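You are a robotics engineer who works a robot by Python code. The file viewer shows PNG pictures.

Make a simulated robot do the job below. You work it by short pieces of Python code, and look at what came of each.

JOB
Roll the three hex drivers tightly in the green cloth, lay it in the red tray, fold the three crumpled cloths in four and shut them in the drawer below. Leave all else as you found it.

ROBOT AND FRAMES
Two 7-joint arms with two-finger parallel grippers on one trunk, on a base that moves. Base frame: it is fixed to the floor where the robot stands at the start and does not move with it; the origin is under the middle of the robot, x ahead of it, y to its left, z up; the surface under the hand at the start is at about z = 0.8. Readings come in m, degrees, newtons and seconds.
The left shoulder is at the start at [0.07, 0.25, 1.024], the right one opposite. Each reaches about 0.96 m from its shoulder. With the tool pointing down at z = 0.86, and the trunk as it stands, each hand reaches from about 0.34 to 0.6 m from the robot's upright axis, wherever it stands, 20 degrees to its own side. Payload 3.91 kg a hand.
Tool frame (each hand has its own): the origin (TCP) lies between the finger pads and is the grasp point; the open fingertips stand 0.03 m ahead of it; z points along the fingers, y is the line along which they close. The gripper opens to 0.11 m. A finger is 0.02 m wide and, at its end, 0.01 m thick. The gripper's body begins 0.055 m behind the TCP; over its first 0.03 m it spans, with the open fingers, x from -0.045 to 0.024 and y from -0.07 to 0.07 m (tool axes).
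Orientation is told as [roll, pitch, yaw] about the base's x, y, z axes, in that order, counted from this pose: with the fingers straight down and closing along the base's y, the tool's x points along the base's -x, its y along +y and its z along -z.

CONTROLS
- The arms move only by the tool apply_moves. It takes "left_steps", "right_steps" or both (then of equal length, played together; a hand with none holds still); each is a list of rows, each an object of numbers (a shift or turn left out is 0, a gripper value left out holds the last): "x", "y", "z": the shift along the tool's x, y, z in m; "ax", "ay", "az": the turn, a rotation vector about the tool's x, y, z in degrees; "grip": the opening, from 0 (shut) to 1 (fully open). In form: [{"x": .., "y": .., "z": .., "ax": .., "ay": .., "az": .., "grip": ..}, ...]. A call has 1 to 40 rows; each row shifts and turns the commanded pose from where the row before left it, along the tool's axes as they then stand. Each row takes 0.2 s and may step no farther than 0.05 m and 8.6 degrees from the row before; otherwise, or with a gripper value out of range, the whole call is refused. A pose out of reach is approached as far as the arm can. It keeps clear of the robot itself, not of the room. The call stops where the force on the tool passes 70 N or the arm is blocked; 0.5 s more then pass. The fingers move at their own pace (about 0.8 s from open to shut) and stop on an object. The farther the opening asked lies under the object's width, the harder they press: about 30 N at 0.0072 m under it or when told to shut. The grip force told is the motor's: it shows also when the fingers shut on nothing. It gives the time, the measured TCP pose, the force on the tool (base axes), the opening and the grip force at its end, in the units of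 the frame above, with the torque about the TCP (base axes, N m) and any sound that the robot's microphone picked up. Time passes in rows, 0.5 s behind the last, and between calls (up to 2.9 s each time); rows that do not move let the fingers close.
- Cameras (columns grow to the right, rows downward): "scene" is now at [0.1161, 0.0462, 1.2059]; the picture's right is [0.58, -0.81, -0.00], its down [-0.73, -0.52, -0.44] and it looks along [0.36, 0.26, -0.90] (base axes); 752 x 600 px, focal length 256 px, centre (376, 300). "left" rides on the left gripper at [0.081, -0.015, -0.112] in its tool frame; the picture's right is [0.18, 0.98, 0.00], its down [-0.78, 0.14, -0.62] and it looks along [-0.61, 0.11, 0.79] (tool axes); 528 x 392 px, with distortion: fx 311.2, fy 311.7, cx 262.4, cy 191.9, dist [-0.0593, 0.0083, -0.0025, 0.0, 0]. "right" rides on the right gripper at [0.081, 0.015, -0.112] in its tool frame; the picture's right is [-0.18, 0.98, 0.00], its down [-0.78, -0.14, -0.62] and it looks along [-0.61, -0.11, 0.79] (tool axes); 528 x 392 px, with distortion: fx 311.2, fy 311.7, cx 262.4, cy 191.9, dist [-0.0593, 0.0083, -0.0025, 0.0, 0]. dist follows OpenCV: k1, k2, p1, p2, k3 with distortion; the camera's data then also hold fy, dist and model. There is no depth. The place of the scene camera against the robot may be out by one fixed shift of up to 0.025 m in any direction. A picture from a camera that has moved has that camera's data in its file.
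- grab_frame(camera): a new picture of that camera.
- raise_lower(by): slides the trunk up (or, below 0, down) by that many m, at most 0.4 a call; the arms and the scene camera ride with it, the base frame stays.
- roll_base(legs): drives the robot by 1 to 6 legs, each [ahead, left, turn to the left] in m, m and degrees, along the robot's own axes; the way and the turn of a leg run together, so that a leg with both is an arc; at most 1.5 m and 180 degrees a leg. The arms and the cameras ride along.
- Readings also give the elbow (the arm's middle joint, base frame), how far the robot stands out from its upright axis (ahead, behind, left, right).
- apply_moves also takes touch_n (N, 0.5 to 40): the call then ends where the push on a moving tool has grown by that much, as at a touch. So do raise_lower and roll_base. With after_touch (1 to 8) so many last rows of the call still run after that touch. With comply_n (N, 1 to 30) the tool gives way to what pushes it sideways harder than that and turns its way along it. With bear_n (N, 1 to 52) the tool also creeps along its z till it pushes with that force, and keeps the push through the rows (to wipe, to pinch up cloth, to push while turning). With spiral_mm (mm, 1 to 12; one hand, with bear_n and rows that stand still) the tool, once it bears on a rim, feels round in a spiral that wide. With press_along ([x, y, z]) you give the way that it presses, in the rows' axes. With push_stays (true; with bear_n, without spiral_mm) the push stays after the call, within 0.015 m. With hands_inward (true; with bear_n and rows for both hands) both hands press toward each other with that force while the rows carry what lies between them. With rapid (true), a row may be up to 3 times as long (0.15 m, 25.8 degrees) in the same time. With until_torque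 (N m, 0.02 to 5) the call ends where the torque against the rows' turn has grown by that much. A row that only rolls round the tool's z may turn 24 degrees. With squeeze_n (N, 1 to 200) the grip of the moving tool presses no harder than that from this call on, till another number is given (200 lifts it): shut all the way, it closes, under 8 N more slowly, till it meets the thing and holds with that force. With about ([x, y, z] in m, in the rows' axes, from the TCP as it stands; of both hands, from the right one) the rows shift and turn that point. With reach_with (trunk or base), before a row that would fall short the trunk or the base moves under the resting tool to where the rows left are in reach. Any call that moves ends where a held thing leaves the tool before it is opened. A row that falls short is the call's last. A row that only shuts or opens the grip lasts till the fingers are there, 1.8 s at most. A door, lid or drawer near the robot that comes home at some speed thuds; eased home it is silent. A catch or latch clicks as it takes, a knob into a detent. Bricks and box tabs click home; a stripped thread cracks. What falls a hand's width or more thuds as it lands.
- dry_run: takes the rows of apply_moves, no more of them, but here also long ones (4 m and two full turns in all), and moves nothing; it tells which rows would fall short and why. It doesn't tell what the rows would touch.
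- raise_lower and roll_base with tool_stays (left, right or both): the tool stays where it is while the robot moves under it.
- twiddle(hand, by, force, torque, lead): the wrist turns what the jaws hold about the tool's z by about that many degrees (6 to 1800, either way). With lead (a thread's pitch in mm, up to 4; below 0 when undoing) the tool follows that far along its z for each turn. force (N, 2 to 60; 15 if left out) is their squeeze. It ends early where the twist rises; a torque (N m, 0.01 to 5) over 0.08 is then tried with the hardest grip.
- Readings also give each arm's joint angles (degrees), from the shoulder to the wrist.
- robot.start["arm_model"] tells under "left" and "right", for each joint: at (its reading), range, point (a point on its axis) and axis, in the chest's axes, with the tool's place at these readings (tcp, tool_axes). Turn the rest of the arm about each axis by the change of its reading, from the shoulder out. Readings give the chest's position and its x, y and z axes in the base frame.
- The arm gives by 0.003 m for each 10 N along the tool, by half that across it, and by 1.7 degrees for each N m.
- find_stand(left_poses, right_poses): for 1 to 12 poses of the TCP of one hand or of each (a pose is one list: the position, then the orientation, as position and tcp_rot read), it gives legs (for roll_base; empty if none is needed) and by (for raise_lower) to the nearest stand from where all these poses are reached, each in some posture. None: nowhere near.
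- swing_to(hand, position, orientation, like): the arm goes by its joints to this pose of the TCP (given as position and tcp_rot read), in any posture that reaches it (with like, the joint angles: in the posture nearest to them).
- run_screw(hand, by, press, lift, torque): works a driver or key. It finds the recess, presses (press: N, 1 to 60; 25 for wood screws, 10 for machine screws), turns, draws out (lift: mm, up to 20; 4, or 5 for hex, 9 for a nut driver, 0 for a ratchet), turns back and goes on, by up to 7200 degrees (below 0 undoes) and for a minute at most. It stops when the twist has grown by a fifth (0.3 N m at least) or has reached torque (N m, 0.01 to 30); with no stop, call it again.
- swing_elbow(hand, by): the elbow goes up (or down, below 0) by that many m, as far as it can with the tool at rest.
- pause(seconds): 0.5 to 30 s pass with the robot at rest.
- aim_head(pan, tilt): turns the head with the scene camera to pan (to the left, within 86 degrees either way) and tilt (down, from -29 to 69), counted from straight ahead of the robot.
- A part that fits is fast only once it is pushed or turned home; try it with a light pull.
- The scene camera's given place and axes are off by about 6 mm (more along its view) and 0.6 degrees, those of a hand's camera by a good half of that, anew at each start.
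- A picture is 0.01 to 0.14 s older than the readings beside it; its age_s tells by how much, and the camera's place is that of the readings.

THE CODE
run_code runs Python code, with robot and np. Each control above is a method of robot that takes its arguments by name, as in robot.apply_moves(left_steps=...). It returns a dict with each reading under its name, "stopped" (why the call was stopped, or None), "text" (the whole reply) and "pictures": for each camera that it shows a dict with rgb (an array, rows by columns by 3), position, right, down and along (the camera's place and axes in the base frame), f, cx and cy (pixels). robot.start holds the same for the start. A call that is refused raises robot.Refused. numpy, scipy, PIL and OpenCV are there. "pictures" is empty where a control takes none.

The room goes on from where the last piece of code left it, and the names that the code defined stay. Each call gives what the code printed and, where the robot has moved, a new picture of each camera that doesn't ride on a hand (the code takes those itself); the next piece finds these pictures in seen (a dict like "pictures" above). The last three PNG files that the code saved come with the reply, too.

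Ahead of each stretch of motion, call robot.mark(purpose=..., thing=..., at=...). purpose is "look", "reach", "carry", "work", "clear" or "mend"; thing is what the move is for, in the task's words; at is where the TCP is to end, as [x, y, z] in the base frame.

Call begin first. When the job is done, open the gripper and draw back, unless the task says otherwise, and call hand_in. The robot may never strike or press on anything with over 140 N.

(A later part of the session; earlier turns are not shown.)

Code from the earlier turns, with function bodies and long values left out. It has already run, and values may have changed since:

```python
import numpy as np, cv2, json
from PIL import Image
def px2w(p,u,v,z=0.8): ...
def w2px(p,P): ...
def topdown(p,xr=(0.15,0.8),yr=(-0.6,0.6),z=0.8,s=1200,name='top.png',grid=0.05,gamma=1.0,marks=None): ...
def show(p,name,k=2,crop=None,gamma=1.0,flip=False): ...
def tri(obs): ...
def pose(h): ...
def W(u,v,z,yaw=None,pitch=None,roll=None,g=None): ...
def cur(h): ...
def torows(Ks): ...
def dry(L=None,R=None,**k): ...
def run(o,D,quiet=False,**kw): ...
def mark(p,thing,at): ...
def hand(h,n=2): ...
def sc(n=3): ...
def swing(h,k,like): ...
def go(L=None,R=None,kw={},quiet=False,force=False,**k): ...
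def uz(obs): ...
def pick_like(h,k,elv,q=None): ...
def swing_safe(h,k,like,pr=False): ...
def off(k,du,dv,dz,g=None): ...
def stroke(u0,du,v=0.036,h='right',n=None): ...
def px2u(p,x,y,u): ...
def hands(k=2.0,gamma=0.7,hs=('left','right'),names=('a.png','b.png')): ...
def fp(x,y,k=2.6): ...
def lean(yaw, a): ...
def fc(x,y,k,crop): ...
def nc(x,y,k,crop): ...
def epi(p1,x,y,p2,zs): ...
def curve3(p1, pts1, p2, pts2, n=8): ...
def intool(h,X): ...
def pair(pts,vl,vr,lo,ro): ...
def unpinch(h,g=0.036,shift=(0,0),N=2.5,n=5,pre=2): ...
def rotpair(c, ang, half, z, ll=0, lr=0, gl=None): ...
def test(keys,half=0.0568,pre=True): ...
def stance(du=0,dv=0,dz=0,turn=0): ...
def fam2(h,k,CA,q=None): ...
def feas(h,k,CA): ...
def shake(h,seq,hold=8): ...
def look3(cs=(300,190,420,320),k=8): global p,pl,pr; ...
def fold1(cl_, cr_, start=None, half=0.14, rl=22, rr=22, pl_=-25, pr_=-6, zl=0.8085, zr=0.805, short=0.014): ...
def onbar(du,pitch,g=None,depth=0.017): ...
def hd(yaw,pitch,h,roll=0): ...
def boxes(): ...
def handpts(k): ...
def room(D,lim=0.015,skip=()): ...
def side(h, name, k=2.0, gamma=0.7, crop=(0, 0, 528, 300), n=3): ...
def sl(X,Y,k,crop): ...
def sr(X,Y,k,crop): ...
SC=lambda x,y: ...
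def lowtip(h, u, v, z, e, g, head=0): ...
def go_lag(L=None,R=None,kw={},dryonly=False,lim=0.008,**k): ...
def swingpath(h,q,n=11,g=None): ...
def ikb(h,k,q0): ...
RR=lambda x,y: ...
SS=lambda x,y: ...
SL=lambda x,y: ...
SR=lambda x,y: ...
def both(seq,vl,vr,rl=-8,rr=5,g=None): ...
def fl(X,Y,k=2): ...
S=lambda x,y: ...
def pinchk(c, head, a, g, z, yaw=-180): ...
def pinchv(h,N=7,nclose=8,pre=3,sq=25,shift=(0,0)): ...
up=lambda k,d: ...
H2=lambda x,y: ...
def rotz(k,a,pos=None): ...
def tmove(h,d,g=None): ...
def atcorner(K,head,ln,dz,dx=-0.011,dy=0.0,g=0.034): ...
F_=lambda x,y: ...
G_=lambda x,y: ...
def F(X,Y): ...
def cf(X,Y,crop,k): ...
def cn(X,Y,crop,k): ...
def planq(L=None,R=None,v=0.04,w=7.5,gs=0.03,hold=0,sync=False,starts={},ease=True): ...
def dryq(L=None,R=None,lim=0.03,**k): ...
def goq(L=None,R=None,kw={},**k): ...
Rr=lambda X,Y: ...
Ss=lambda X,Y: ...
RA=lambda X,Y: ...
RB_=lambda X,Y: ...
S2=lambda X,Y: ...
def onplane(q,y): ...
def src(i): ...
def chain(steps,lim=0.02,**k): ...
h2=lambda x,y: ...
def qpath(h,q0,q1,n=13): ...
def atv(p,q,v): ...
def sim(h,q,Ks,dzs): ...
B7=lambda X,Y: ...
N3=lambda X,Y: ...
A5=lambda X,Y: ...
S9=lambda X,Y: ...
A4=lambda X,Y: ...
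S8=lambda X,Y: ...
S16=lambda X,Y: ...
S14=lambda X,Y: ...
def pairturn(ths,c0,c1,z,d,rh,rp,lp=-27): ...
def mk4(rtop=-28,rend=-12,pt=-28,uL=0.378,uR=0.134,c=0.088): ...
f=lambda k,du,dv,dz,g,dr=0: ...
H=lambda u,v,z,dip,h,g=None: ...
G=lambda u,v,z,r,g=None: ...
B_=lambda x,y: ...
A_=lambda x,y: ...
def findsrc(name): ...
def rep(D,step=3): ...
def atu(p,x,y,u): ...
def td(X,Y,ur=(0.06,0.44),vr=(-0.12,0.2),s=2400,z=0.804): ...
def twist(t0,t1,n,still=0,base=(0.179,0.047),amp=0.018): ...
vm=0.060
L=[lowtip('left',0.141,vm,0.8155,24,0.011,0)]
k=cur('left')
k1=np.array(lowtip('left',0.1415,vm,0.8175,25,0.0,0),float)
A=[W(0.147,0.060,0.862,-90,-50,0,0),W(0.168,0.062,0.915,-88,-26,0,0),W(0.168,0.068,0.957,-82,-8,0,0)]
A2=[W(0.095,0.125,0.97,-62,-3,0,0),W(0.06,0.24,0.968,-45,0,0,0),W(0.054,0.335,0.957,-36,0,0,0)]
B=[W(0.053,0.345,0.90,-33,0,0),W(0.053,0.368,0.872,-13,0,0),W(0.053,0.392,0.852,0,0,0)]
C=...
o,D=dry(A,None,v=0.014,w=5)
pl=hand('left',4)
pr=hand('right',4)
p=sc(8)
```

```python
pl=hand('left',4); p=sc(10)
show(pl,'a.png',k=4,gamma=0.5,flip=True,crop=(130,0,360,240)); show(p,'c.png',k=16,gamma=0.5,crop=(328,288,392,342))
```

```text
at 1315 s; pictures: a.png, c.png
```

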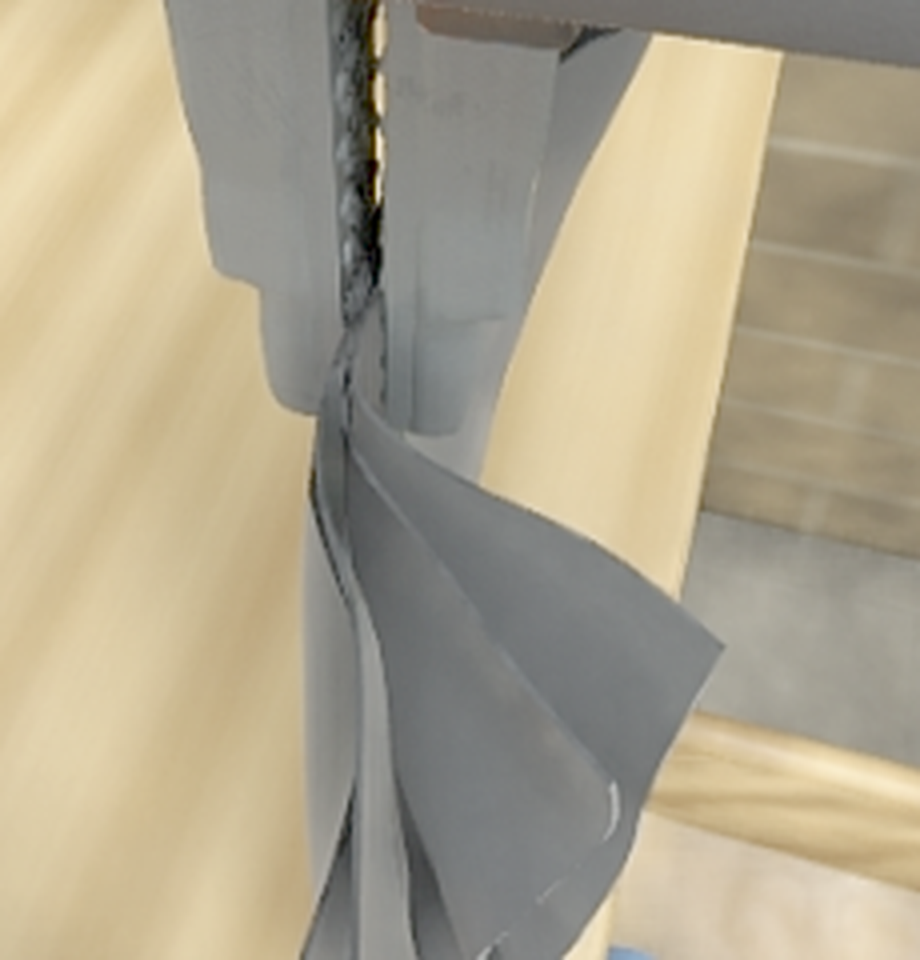

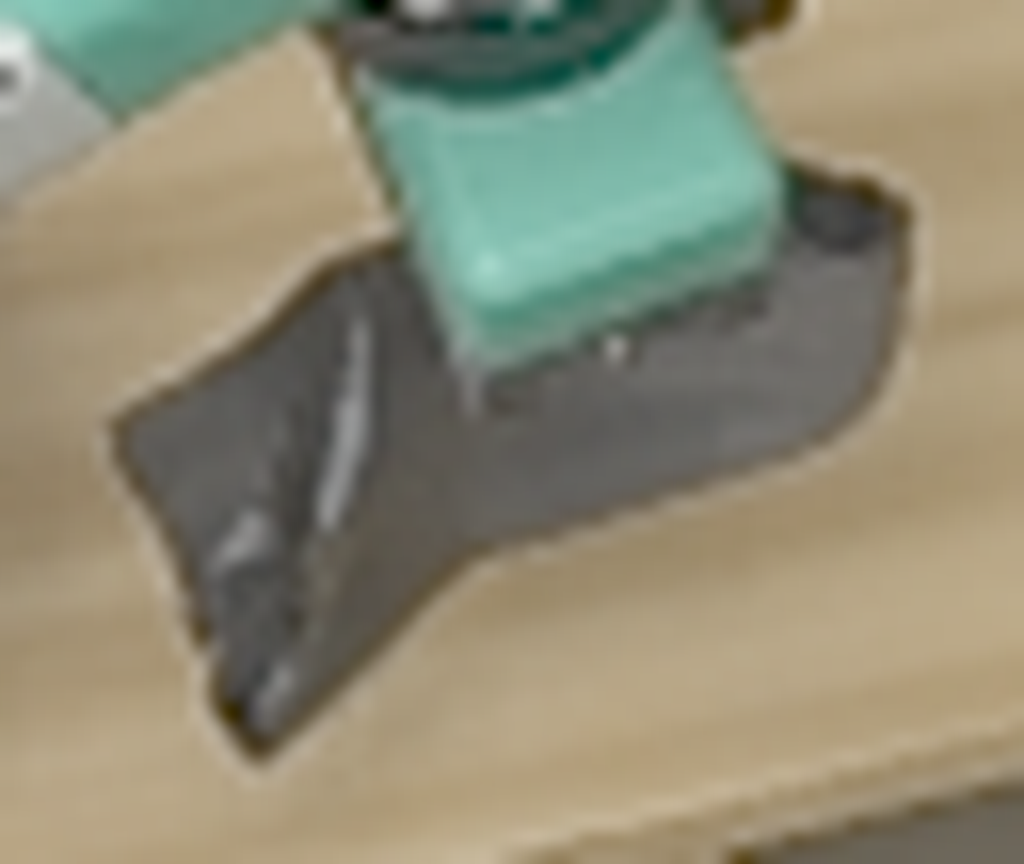

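```python
cA=(130,0,360,240); cS=(328,288,392,342)
for a in [(722,648),(615,790)]:
    for b in [(260,755),(215,690),(205,640),(115,430),(300,610)]:
        X,res=tri([(pl,*cf(*a,cA,4)),(p,*cn(*b,cS,16))]); print(a,b,X.round(3),intool('left',X).round(3),np.round(res,1).ravel())
P,R_=pose('left')
for x in (-0.072,0.072):
    for z in (0.011,0.159):
        X=P+R_@np.array([x,0,z]); print(x,z,((w2px(p,X)-cS[:2]+0.5)*16).round(),((np.array(cA[2:])-w2px(pl,X)-0.5)*4).round())
```

```text
(722, 648) (260, 755) [0.109 0.112 0.958] [ 0.052 -0.053 -0.009] [-24.  -50.2   4.6  -6.6]
(722, 648) (215, 690) [0.111 0.118 0.977] [ 0.057 -0.047 -0.028] [-24.6 -53.    4.3  -6. ]
(722, 648) (205, 640) [0.113 0.119 0.987] [ 0.058 -0.044 -0.037] [-22.1 -49.3   3.8  -5.2]
(722, 648) (115, 430) [0.119 0.13  1.035] [ 0.067 -0.03  -0.084] [-16.5 -41.6   2.   -2.5]
(722, 648) (300, 610) [0.116 0.109 0.973] [ 0.047 -0.044 -0.022] [-10.4 -25.4   2.3  -3. ]
(615, 790) (260, 755) [0.123 0.115 0.916] [ 0.053 -0.044  0.034] [ -9.8 -31.7   3.8  -4.2]
(615, 790) (215, 690) [0.123 0.12  0.943] [ 0.058 -0.04   0.008] [-10.2 -34.1   3.6  -3.9]
(615, 790) (205, 640) [0.124 0.122 0.957] [ 0.059 -0.037 -0.006] [ -8.8 -31.    3.1  -3.3]
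(615, 790) (115, 430) [0.124 0.132 1.021] [ 0.069 -0.026 -0.069] [ -6.  -24.4   1.5  -1.4]
(615, 790) (300, 610) [0.128 0.112 0.942] [ 0.049 -0.036  0.01 ] [ -2.5 -10.3   1.2  -1.2]
-0.072 0.011 [911.  81.] [ 469. -103.]
-0.072 0.159 [858. 406.] [440. 376.]
0.072 0.011 [ 94. 387.] [233. 967.]
0.072 0.159 [179. 671.] [ 317. 1059.]
at 1315 s; pictures: none, as the robot has not moved
```

```python
from PIL import ImageDraw
show(p,'c.png',k=16,gamma=0.45,crop=cS); I=Image.open('c.png'); d=ImageDraw.Draw(I)
c=np.array(pl['position'])
for a,col in [((722,648),'red'),((615,790),'yellow'),((560,958),'cyan'),((560,530),'lime')]:
    X1=px2w(pl,*cf(*a,cA,4),0.8); e=(X1-c)/np.linalg.norm(X1-c)
    for t in np.arange(0.11,0.27,0.02):
        X=c+t*e; q=(w2px(p,X)-cS[:2]+0.5)*16; d.ellipse([q[0]-4,q[1]-4,q[0]+4,q[1]+4],fill=col); d.text((q[0]+6,q[1]-5),f'{t:.2f}',fill=col)
    print(col,[(round(t,2),intool('left',c+t*e).round(3).tolist()) for t in (0.13,0.15,0.17,0.19,0.21)])
I.save('c.png')
```

```text
red [(0.13, [0.038, -0.04, -0.022]), (0.15, [0.032, -0.044, -0.004]), (0.17, [0.025, -0.047, 0.015]), (0.19, [0.018, -0.051, 0.033]), (0.21, [0.011, -0.055, 0.052])]
yellow [(0.13, [0.051, -0.031, -0.017]), (0.15, [0.047, -0.034, 0.003]), (0.17, [0.042, -0.036, 0.022]), (0.19, [0.037, -0.039, 0.041]), (0.21, [0.033, -0.041, 0.061])]
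cyan [(0.13, [0.066, -0.028, -0.014]), (0.15, [0.063, -0.03, 0.006]), (0.17, [0.061, -0.032, 0.026]), (0.19, [0.058, -0.034, 0.046]), (0.21, [0.056, -0.036, 0.065])]
lime [(0.13, [0.03, -0.023, -0.023]), (0.15, [0.022, -0.025, -0.005]), (0.17, [0.013, -0.026, 0.013]), (0.19, [0.005, -0.027, 0.032]), (0.21, [-0.003, -0.028, 0.05])]
at 1315 s; pictures: c.png
```

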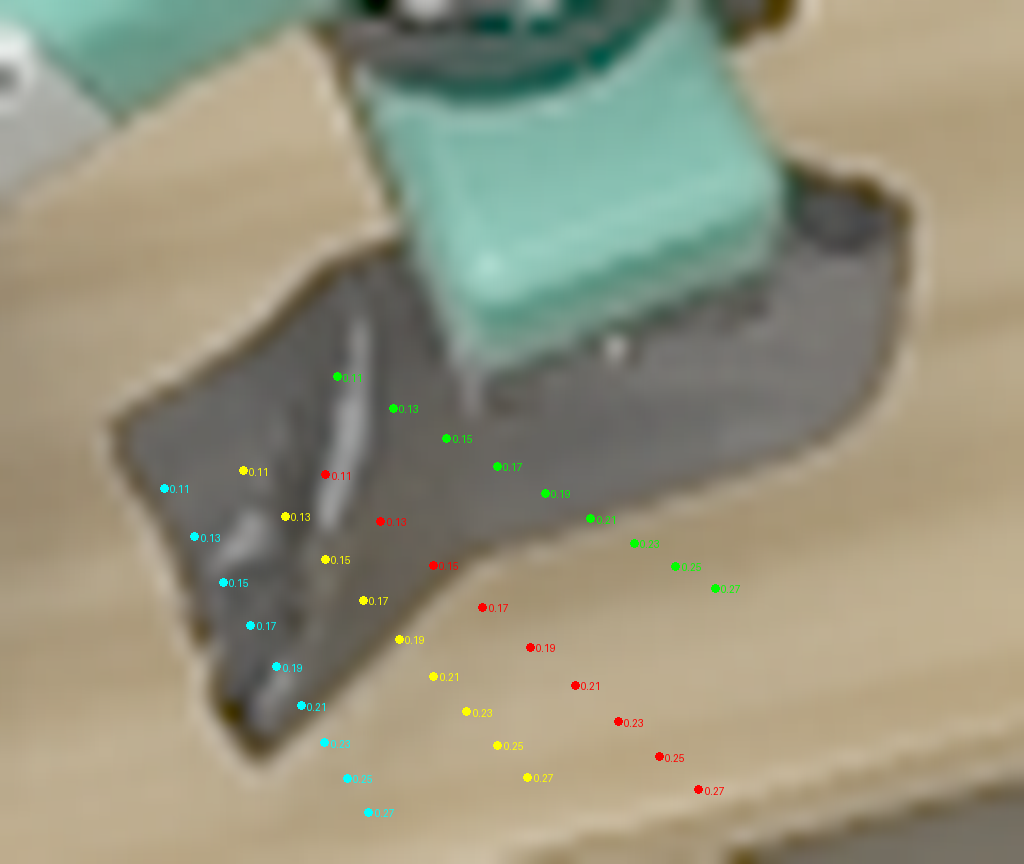

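```python
Z=lambda u,v,z,h,r,g=None: W(u,v,z,*hd(0,0,h,r),g)
A2=[Z(0.13,0.095,0.966,-68,-1),Z(0.08,0.135,0.968,-48,-11),Z(0.056,0.15,0.96,-34,-18)]
B=[Z(0.054,0.145,0.905,-32,-18),Z(0.054,0.125,0.875,-14,-16),Z(0.054,0.108,0.852,0,-14)]
C=[Z(0.054,0.112,0.832,0,-14),Z(0.054,0.134,0.811,0,-16),Z(0.054,0.163,0.781,0,-20),Z(0.055,0.195,0.746,0,-26),Z(0.056,0.219,0.720,0,-31)]
Cw=[Z(0.056,0.220,0.723,0,-31,0.014),Z(0.056,0.231,0.729,0,-31,0.022),Z(0.056,0.249,0.736,0,-30,0.026),Z(0.055,0.256,0.777,0,-22,0.03),Z(0.05,0.25,0.85,0,-10,0.03)]
chain([('over',A2,None),('down',B,None),('lay',C,None),('rel',Cw,None)],lim=0.03,v=0.016)
o,D=planq(A2+B+C,None,v=0.025); print(robot.dry_run(**o)['text'])
topdown(p,(-0.06,0.2),(0.02,0.46),0.70,2400,'c.png',0.02,0.8)
```

```text
== over 11
 model left err 0.0001 elbow v 0.42 0.5 zmin 1.03 j6 111 end [-0.08  0.5   1.03] [  14.   24.  -40.  122.   47. -105.   33.]
  shelf distance 0.47
  left {}
== down 11
 model left err 0.0001 elbow v 0.46 0.51 zmin 1.0 j6 105 end [-0.16  0.46  1.  ] [  3.  15. -41. 111.  22. -92.  56.]
  shelf distance 0.515
  left {}
== lay 13
 model left err 0.0001 elbow v 0.46 0.56 zmin 1.0 j6 92 end [-0.21  0.56  1.03] [ -8.  29. -32.  95.  48. -55.  30.]
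  shelf distance 0.564
  left {'fingers/drawer floor': (0.0254, 13)}
== rel 12
 model left err 0.0002 elbow v 0.56 0.59 zmin 1.03 j6 88 end [-0.18  0.58  1.04] [ -4.  33. -34. 120.  30. -88.  54.]
  shelf distance 0.525
  left {'fingers/drawer floor': (0.0246, 1)}
every row is in reach
at 1315 s; pictures: scene, c.png
```

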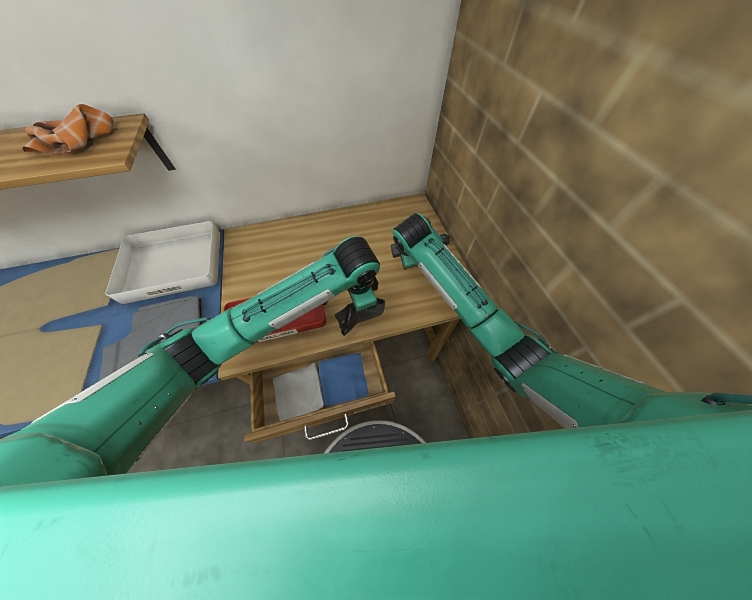

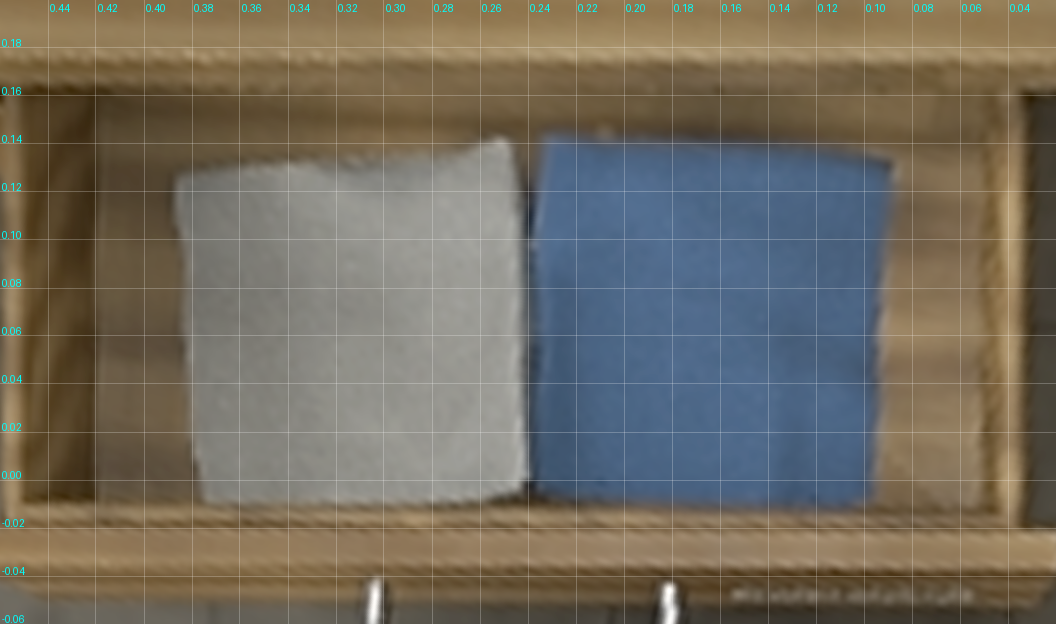

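```python
mark('carry','black cloth',[0.056,0.219,0.72])
goq(A2,None,v=0.013,w=4.5,hold=4)
pl=hand('left',1); pl=hand('left',3); p=sc(10)
show(pl,'a.png',k=2,gamma=0.55,flip=True); show(p,'c.png',k=8,gamma=0.55,crop=(270,300,390,420))
```

```text
t=1318.3 stop=None base=[-0.2985, 0.1901, -18.6] chest z=1.3858
 left: P[0.061  0.1583 0.9873] tip[0.056  0.1506 0.9588] rpy[-17.9  -0.3 -33.9] F[ 0.3 -0.5 -0.5] op=0.003 gf=29.9 el[-0.01  0.56  1.09] q[ 28  34 -57 122  56 -92  44]
 right: P[ 0.3069 -0.1043  0.9546] tip[ 0.3194 -0.1085  0.9277] rpy[-25.1   7.4  86.7] F[ 1.2 -0.6 -0.2] op=0.0495 gf=0.1 el[-0.11 -0.21  1.05] q[ 28  10 -33  87   7 -85 -67]
  | left joints allow a turn about the tool's z of: [230.0, -150.0]
  | stops so far: 1
at 1318 s; pictures: scene, a.png, c.png
```

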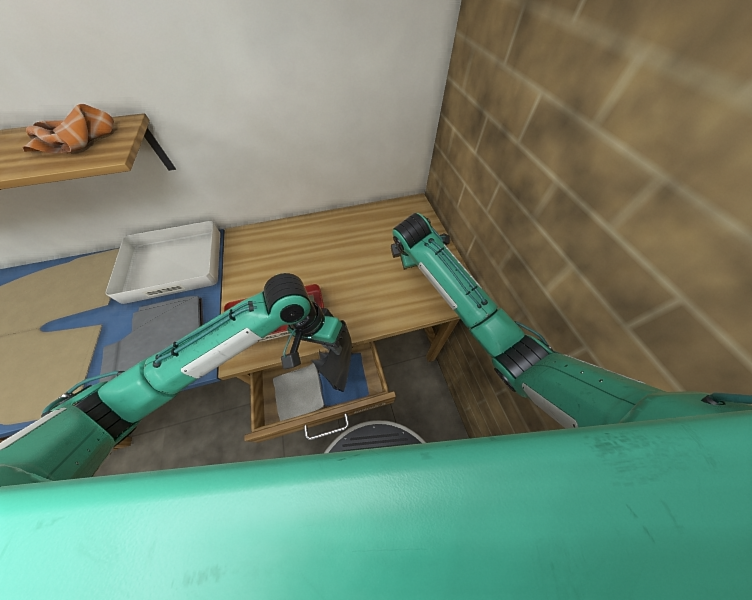

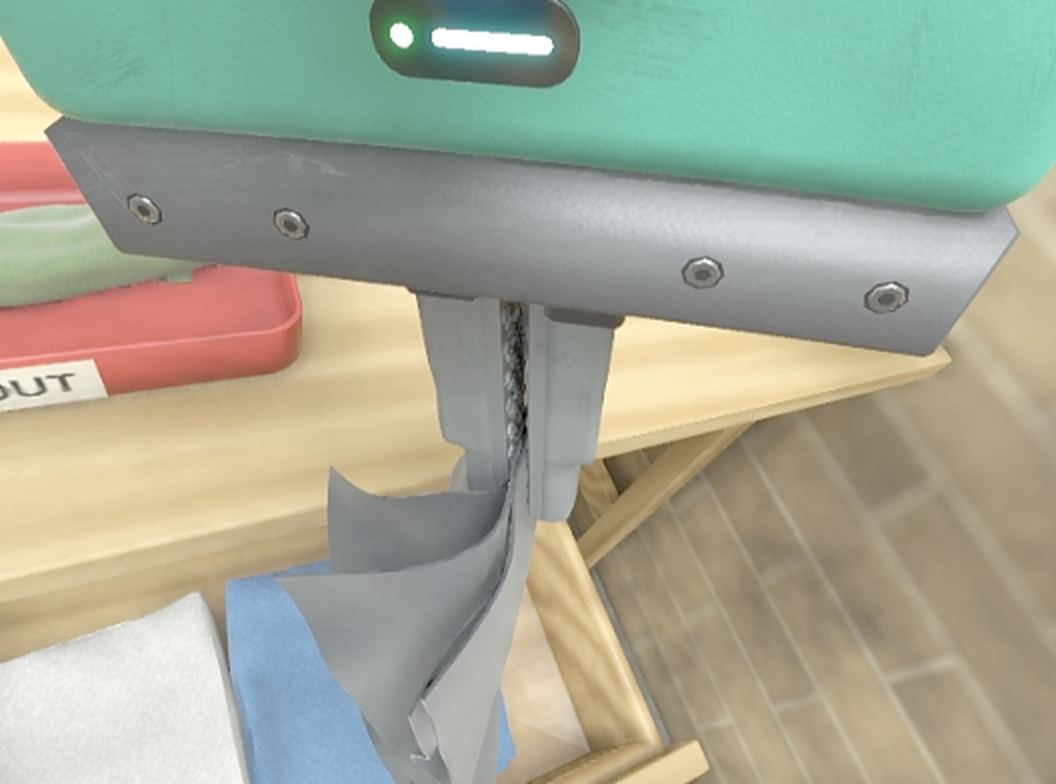

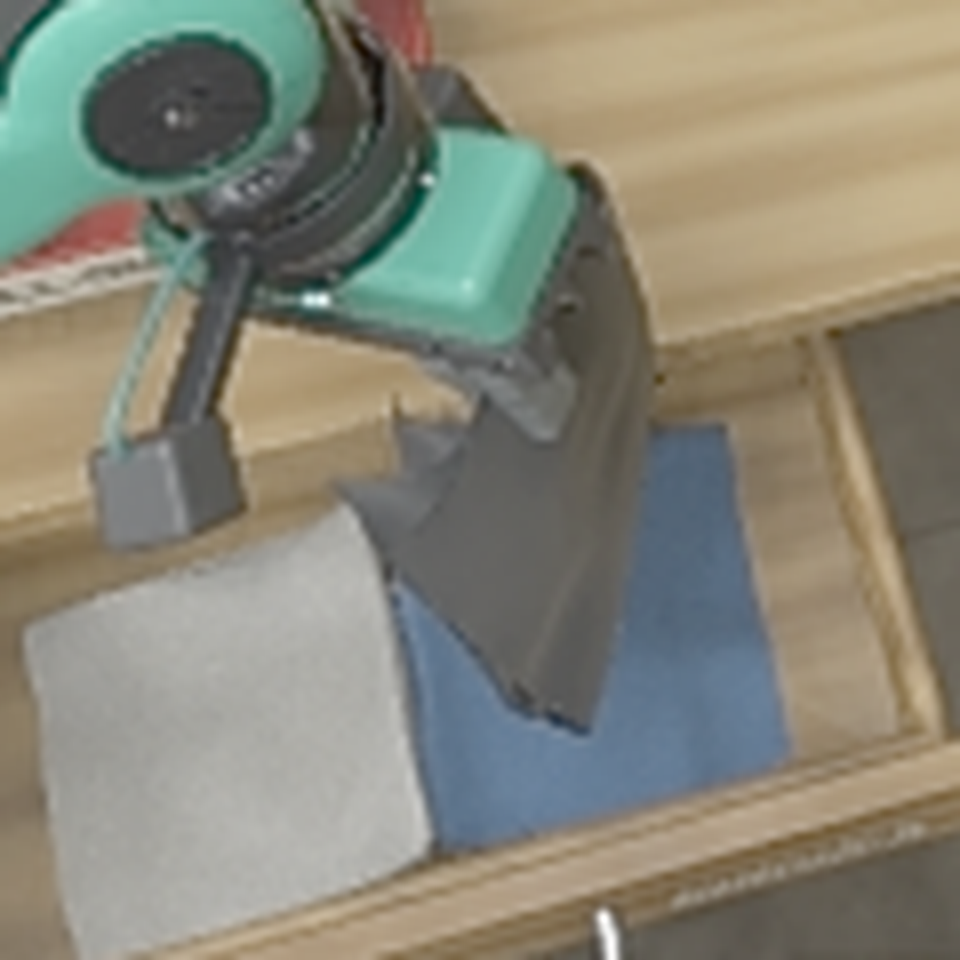

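```python
B=[Z(0.054,0.145,0.905,-32,-9),Z(0.054,0.122,0.875,-14,-3),Z(0.054,0.104,0.848,0,2)]
C=[Z(0.054,0.108,0.828,0,4),Z(0.054,0.128,0.807,0,12),Z(0.054,0.157,0.778,0,12),Z(0.055,0.187,0.748,0,2),Z(0.056,0.208,0.728,0,-18),Z(0.056,0.218,0.719,0,-30)]
chain([('down',B,None),('lay',C,None)],lim=0.03,v=0.016)
o,D=planq(B+C,None,v=0.025); t=robot.dry_run(**o)['text']; print(t)
```

```text
== down 10
 model left err 0.0001 elbow v 0.45 0.56 zmin 1.03 j6 100 end [-0.04  0.45  1.03] [  22.   18.  -64.  105.   27. -100.   77.]
  shelf distance 0.489
  left {}
== lay 15
 model left err 0.0001 elbow v 0.44 0.61 zmin 1.03 j6 103 end [-0.11  0.61  1.08] [  8.  41. -60.  95.  52. -40.  48.]
  shelf distance 0.562
  left {'fingers/drawer floor': (0.0245, 15)}
every row is in reach
at 1318 s; pictures: scene
```

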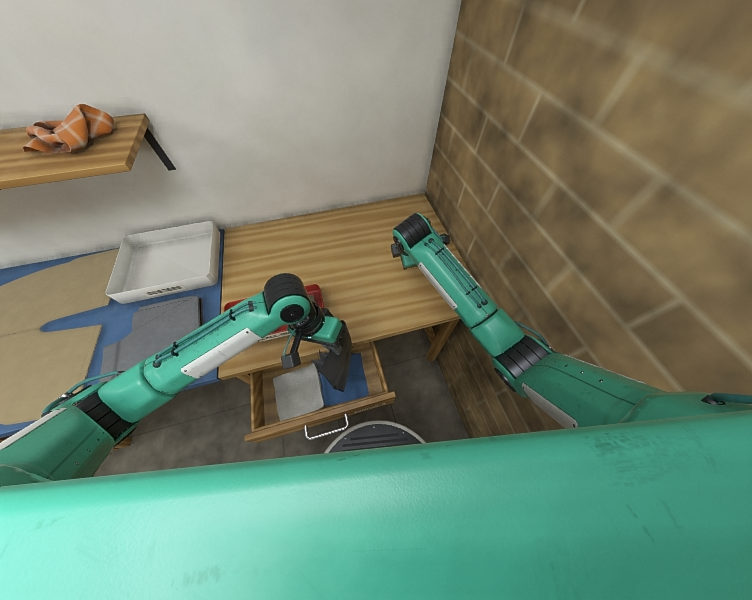

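```python
mark('carry','black cloth',[0.056,0.218,0.719])
goq(B,None,v=0.012,w=4.5,hold=3)
pl=hand('left',1); pl=hand('left',3); p=sc(10)
show(pl,'a.png',k=2,gamma=0.55,flip=True); show(p,'c.png',k=8,gamma=0.55,crop=(290,310,410,430))
```

```text
t=1321.8 stop=None base=[-0.2985, 0.1901, -18.6] chest z=1.3858
 left: P[0.0535 0.1037 0.8782] tip[0.0536 0.1046 0.8482] rpy[ 1.8 -0.2 -0.1] F[ 0.3 -0.1 -0.4] op=0.003 gf=30.0 el[-0.04  0.45  1.03] q[  22   18  -64  106   27 -100   76]
 right: P[ 0.3068 -0.1048  0.9545] tip[ 0.3193 -0.109   0.9276] rpy[-25.1   7.3  86.7] F[ 1.1 -0.6 -0.1] op=0.0495 gf=0.0 el[-0.11 -0.21  1.05] q[ 28  10 -33  87   7 -85 -67]
  | left joints allow a turn about the tool's z of: [300.0, -130.0]
  | stops so far: 1
at 1323 s; pictures: scene, a.png, c.png
```

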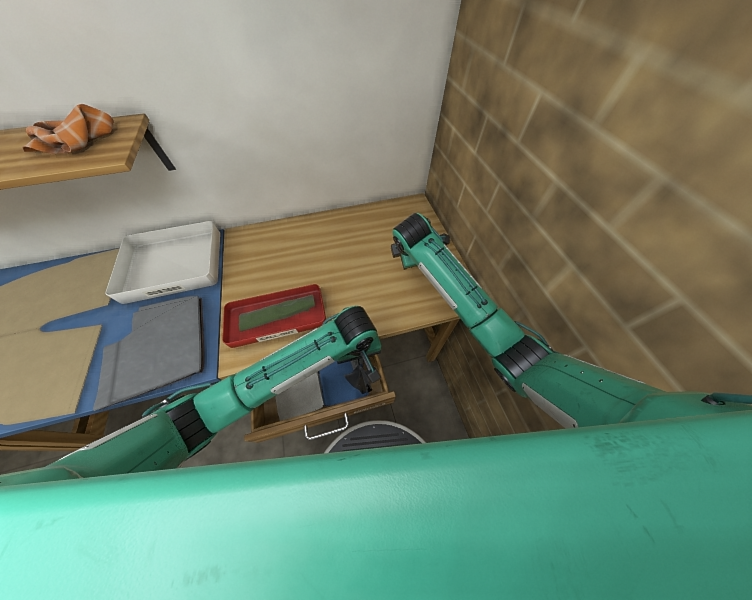

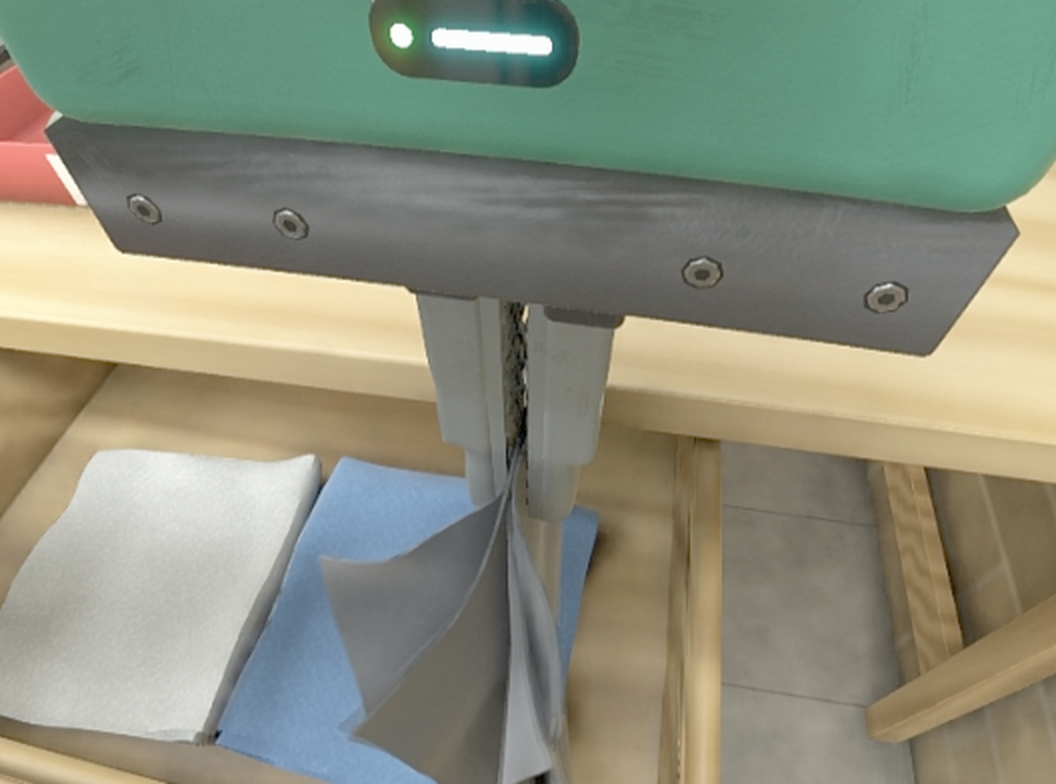

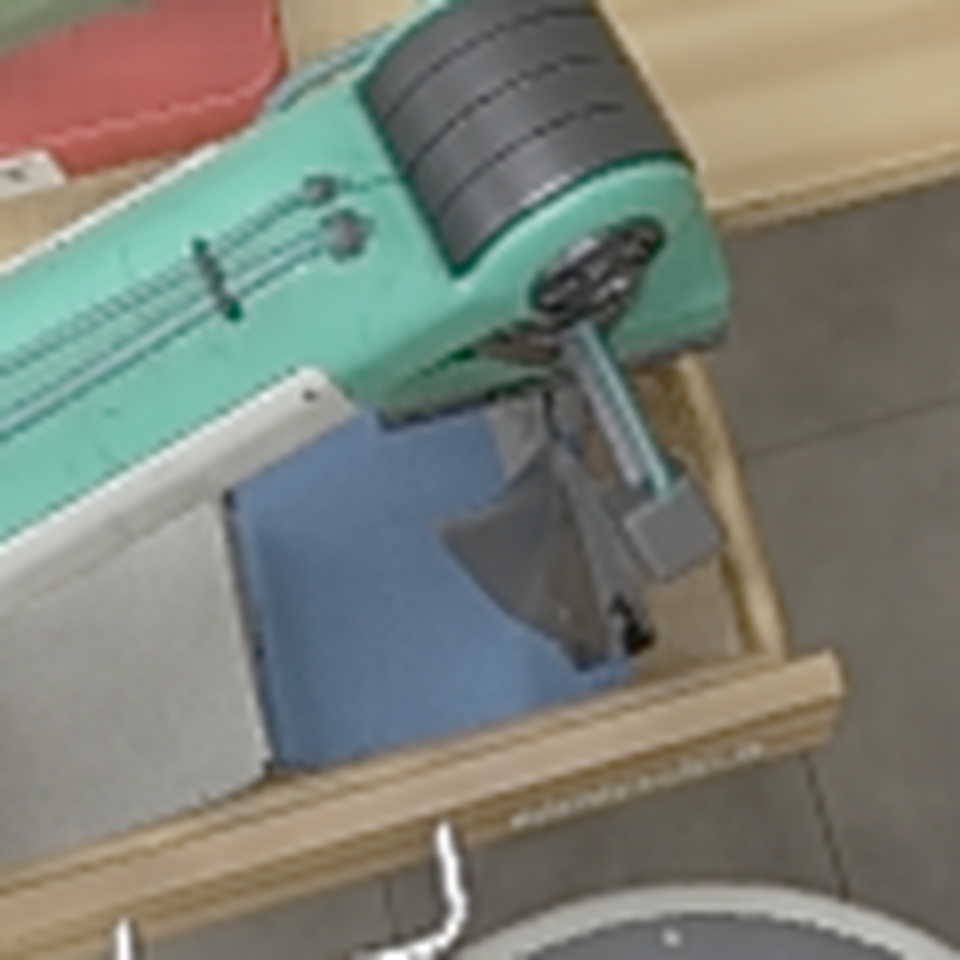

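```python
C=[Z(0.054,0.114,0.832,0,9),Z(0.054,0.138,0.807,0,17),Z(0.054,0.167,0.778,0,19)]
o,D=dryq(C,None,v=0.011,w=4,lim=0.03)
mark('carry','black cloth',[0.056,0.224,0.719])
goq(C,None,v=0.011,w=4,hold=2)
pl=hand('left',1); pl=hand('left',3); p=sc(10)
show(pl,'a.png',k=2,gamma=0.55,flip=True); show(p,'c.png',k=8,gamma=0.55,crop=(290,310,410,430))
```

```text
10 rows: every row is in reach
 model left err 0.0001 elbow v 0.43 0.45 zmin 1.03 j6 107 end [-0.04  0.45  1.03] [  22.   18.  -70.   94.   22. -104.   76.]
  shelf distance 0.571
  left {}
t=1325.7 stop=None base=[-0.2985, 0.1901, -18.6] chest z=1.3861
 left: P[0.0543 0.1566 0.8064] tip[0.0543 0.1666 0.7781] rpy[19.4  0.   0.1] F[ 0.5 -0.4 -0.5] op=0.003 gf=30.5 el[-0.04  0.45  1.03] q[  22   18  -70   94   22 -105   76]
 right: P[ 0.3068 -0.1048  0.9544] tip[ 0.3193 -0.109   0.9275] rpy[-25.1   7.3  86.7] F[ 1.  -0.5 -0.1] op=0.0495 gf=0.1 el[-0.11 -0.21  1.05] q[ 28  10 -33  87   7 -85 -67]
  | left joints allow a turn about the tool's z of: [280.0, -140.0]
  | stops so far: 1
at 1326 s; pictures: scene, a.png, c.png
```

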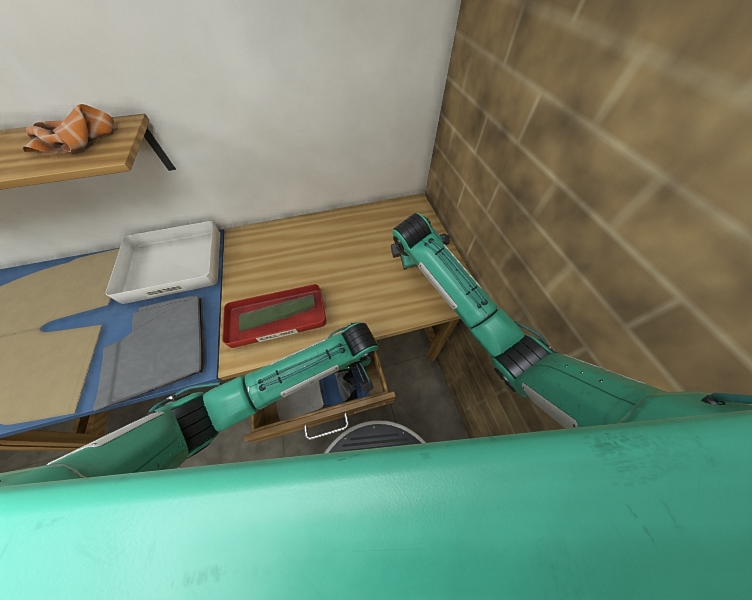

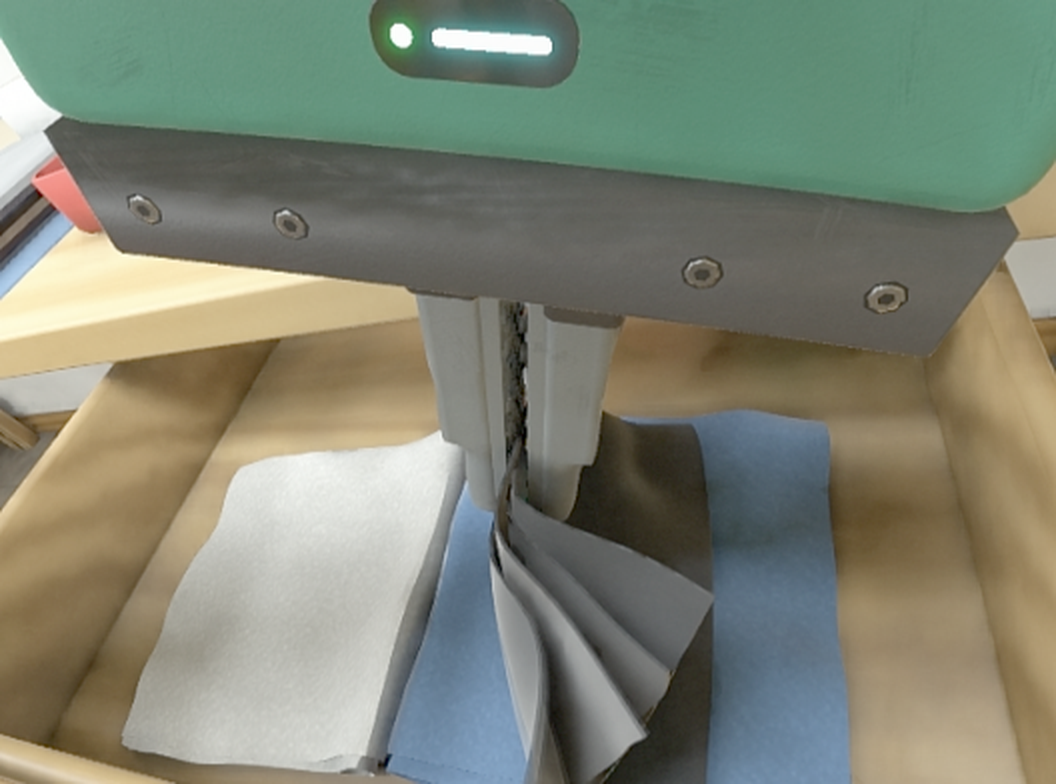

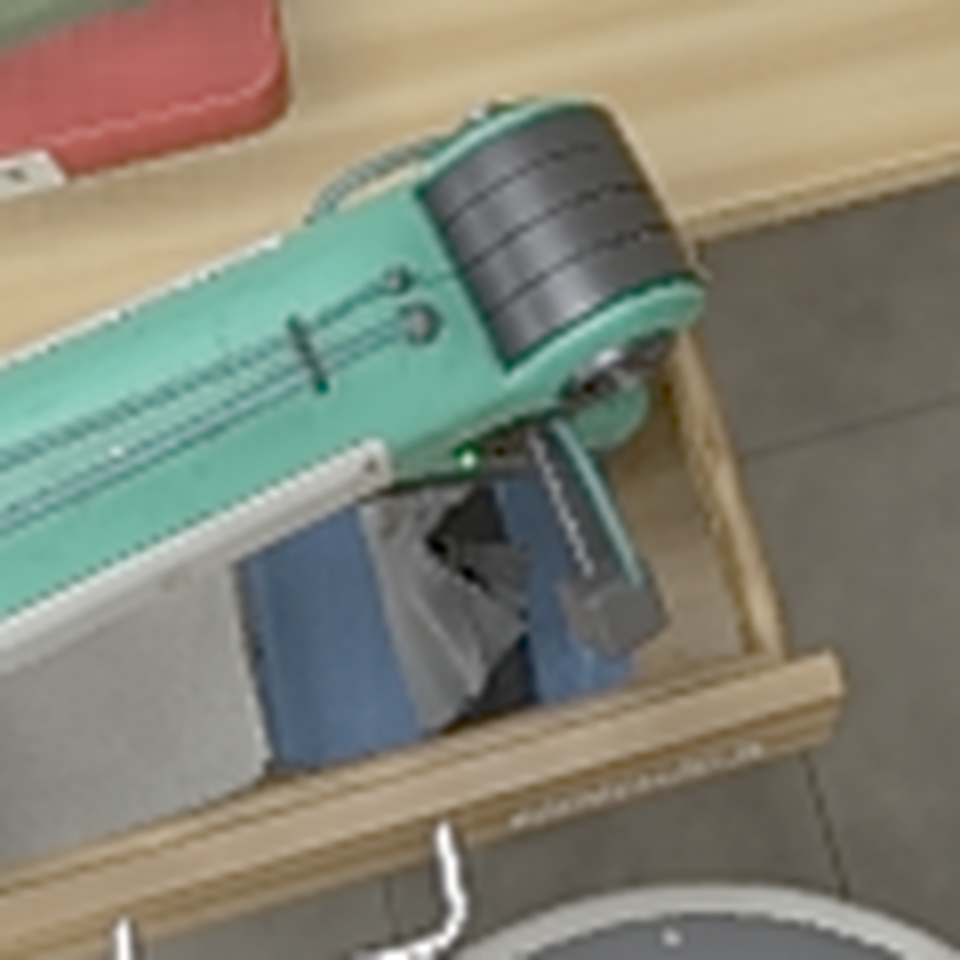

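```python
for xy in [(693,426),(705,480),(712,600),(708,780),(610,415)]: print(xy,[px2w(pl,*F(*xy),z).round(3) for z in (0.703,0.712)])
print('blue',[px2w(pl,*F(*xy),0.697).round(3) for xy in [(828,422),(850,780),(386,757),(750,409)]])
cS=(290,310,410,430)
print('scene',[px2w(p,*cn(*xy,cS,8),0.708).round(3) for xy in [(537,700),(497,485),(430,730),(362,510)]])
print('belly',tri([(pl,*F(527,775)),(p,*cn(420,715,cS,8))]))
topdown(pl,(-0.06,0.2),(0.02,0.46),0.70,2400,'c.png',0.02,0.7)
```

```text
(693, 426) [array([0.127, 0.137, 0.703]), array([0.12 , 0.135, 0.712])]
(705, 480) [array([0.101, 0.132, 0.703]), array([0.096, 0.13 , 0.712])]
(712, 600) [array([0.055, 0.129, 0.703]), array([0.051, 0.128, 0.712])]
(708, 780) [array([0.002, 0.129, 0.703]), array([0.001, 0.128, 0.712])]
(610, 415) [array([0.135, 0.172, 0.703]), array([0.128, 0.169, 0.712])]
blue [array([0.13 , 0.086, 0.697]), array([0.007, 0.092, 0.697]), array([-0.004,  0.238,  0.697]), array([0.138, 0.115, 0.697])]
scene [array([-0.009,  0.135,  0.708]), array([0.078, 0.131, 0.708]), array([-0.008,  0.177,  0.708]), array([0.083, 0.186, 0.708])]
belly (array([-0.00381946,  0.17930714,  0.71347189]), [array([0.2, 1.6]), array([0.1, 0.2])])
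at 1326 s; pictures: c.png
```

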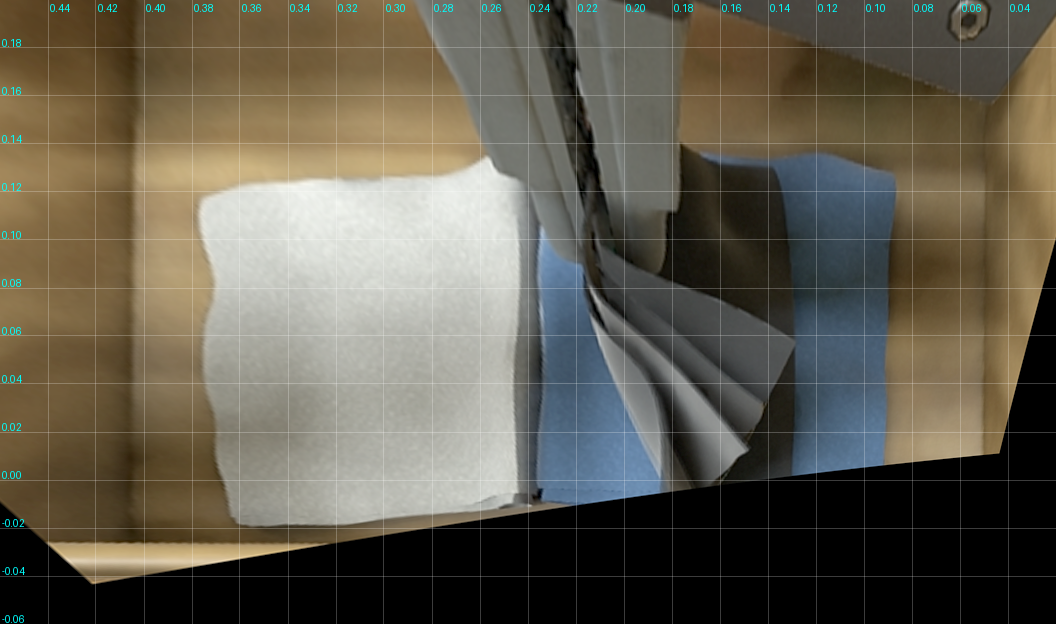

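```python
C=[Z(0.054,0.196,0.771,0,17),Z(0.054,0.222,0.749,0,6),Z(0.054,0.240,0.734,0,-13),Z(0.054,0.250,0.724,0,-32)]
o,D=dryq(C,None,v=0.01,w=4,lim=0.03)
mark('carry','black cloth',[0.054,0.25,0.724])
goq(C,None,v=0.01,w=4,hold=2)
pl=hand('left',1); pl=hand('left',3); p=sc(10)
show(pl,'a.png',k=2,gamma=0.55,flip=True); show(p,'c.png',k=8,gamma=0.55,crop=(270,310,390,430))
```

```text
18 rows: every row is in reach
 model left err 0.0001 elbow v 0.45 0.64 zmin 1.03 j6 104 end [-0.11  0.64  1.1 ] [  8.  46. -60.  96.  59. -36.  42.]
  shelf distance 0.554
  left {'fingers/drawer floor': (0.0292, 18)}
t=1331.0 stop=None base=[-0.2985, 0.1901, -18.6] chest z=1.3864
 left: P[0.0535 0.2653 0.7493] tip[0.0534 0.2495 0.7238] rpy[-31.9   0.2  -0.1] F[ 0.3 -0.3 -0.2] op=0.003 gf=30.2 el[-0.11  0.64  1.1 ] q[  8  46 -60  97  58 -36  44]
 right: P[ 0.3069 -0.1038  0.9546] tip[ 0.3194 -0.108   0.9277] rpy[-25.1   7.4  86.7] F[ 1.1 -0.6 -0.3] op=0.0495 gf=0.1 el[-0.11 -0.21  1.05] q[ 28  10 -33  87   7 -85 -67]
  | left joints allow a turn about the tool's z of: [360.0, -180.0]
  | stops so far: 1
at 1331 s; pictures: scene, a.png, c.png
```

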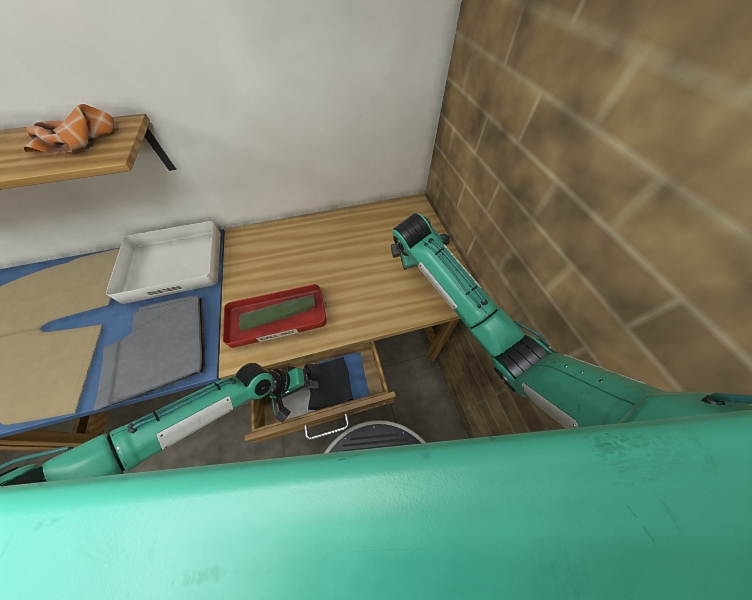

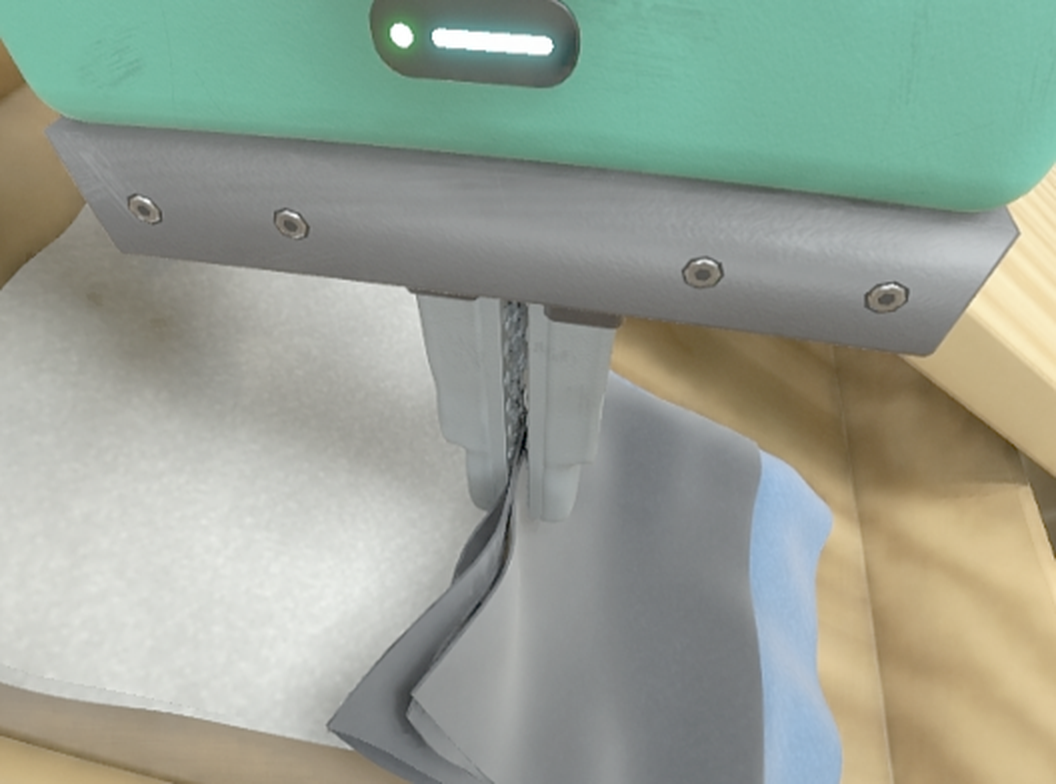

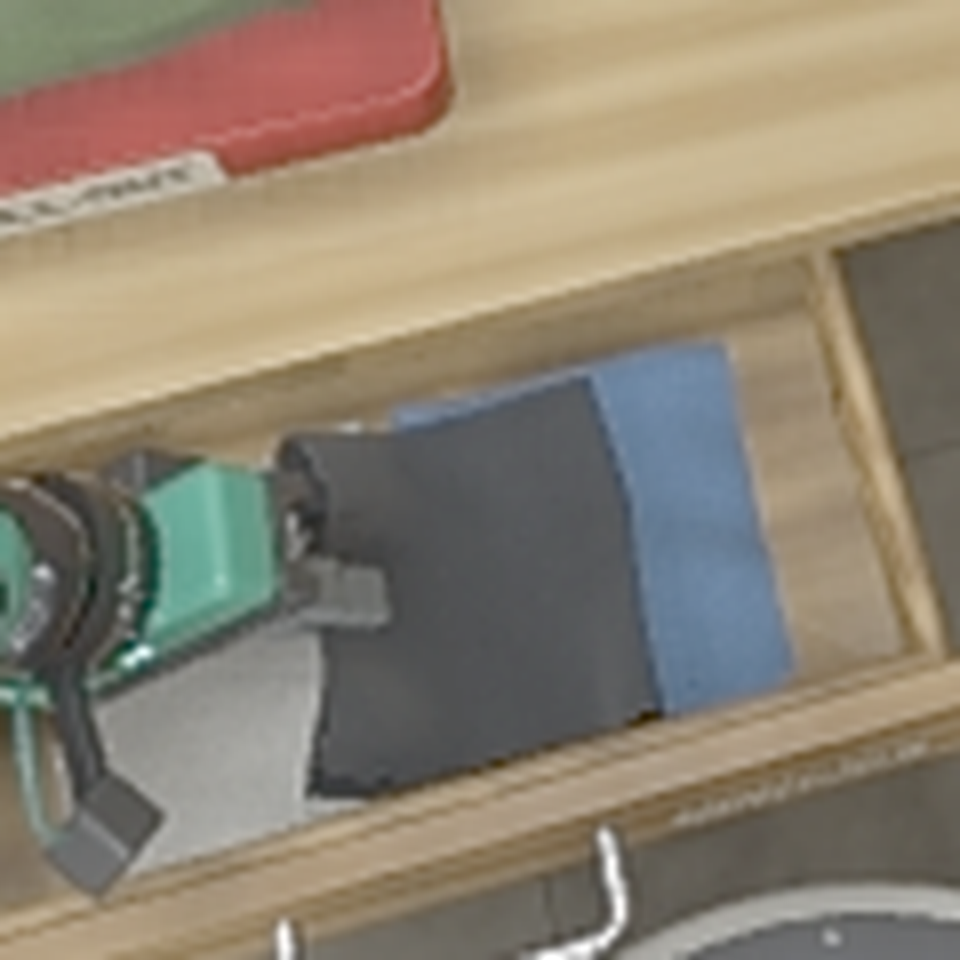

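```python
pl=hand('left',8)
show(pl,'a.png',k=6,gamma=0.6,flip=True,crop=(230,0,390,170))
for xy in [(328,727),(413,692),(455,580),(490,515)]: print(xy,[px2w(pl,*F(*xy),z).round(3) for z in (0.705,0.715,0.725,0.735)])
cS=(270,310,390,430)
print(tri([(pl,*F(328,727)),(p,*cn(308,795,cS,8))]))
show(p,'c.png',k=16,gamma=0.45,crop=(296,355,360,418))
```

```text
(328, 727) [array([-0.011,  0.275,  0.705]), array([-0.012,  0.278,  0.715]), array([-0.014,  0.28 ,  0.725]), array([-0.015,  0.283,  0.735])]
(413, 692) [array([0.001, 0.259, 0.705]), array([-0.001,  0.262,  0.715]), array([-0.003,  0.266,  0.725]), array([-0.005,  0.27 ,  0.735])]
(455, 580) [array([0.029, 0.256, 0.705]), array([0.025, 0.26 , 0.715]), array([0.021, 0.263, 0.725]), array([0.018, 0.267, 0.735])]
(490, 515) [array([0.05 , 0.251, 0.705]), array([0.045, 0.255, 0.715]), array([0.04 , 0.259, 0.725]), array([0.034, 0.263, 0.735])]
(array([-0.01126027,  0.2821169 ,  0.73569033]), [array([-6., 10.]), array([-0. ,  1.3])])
at 1331 s; pictures: a.png, c.png
```

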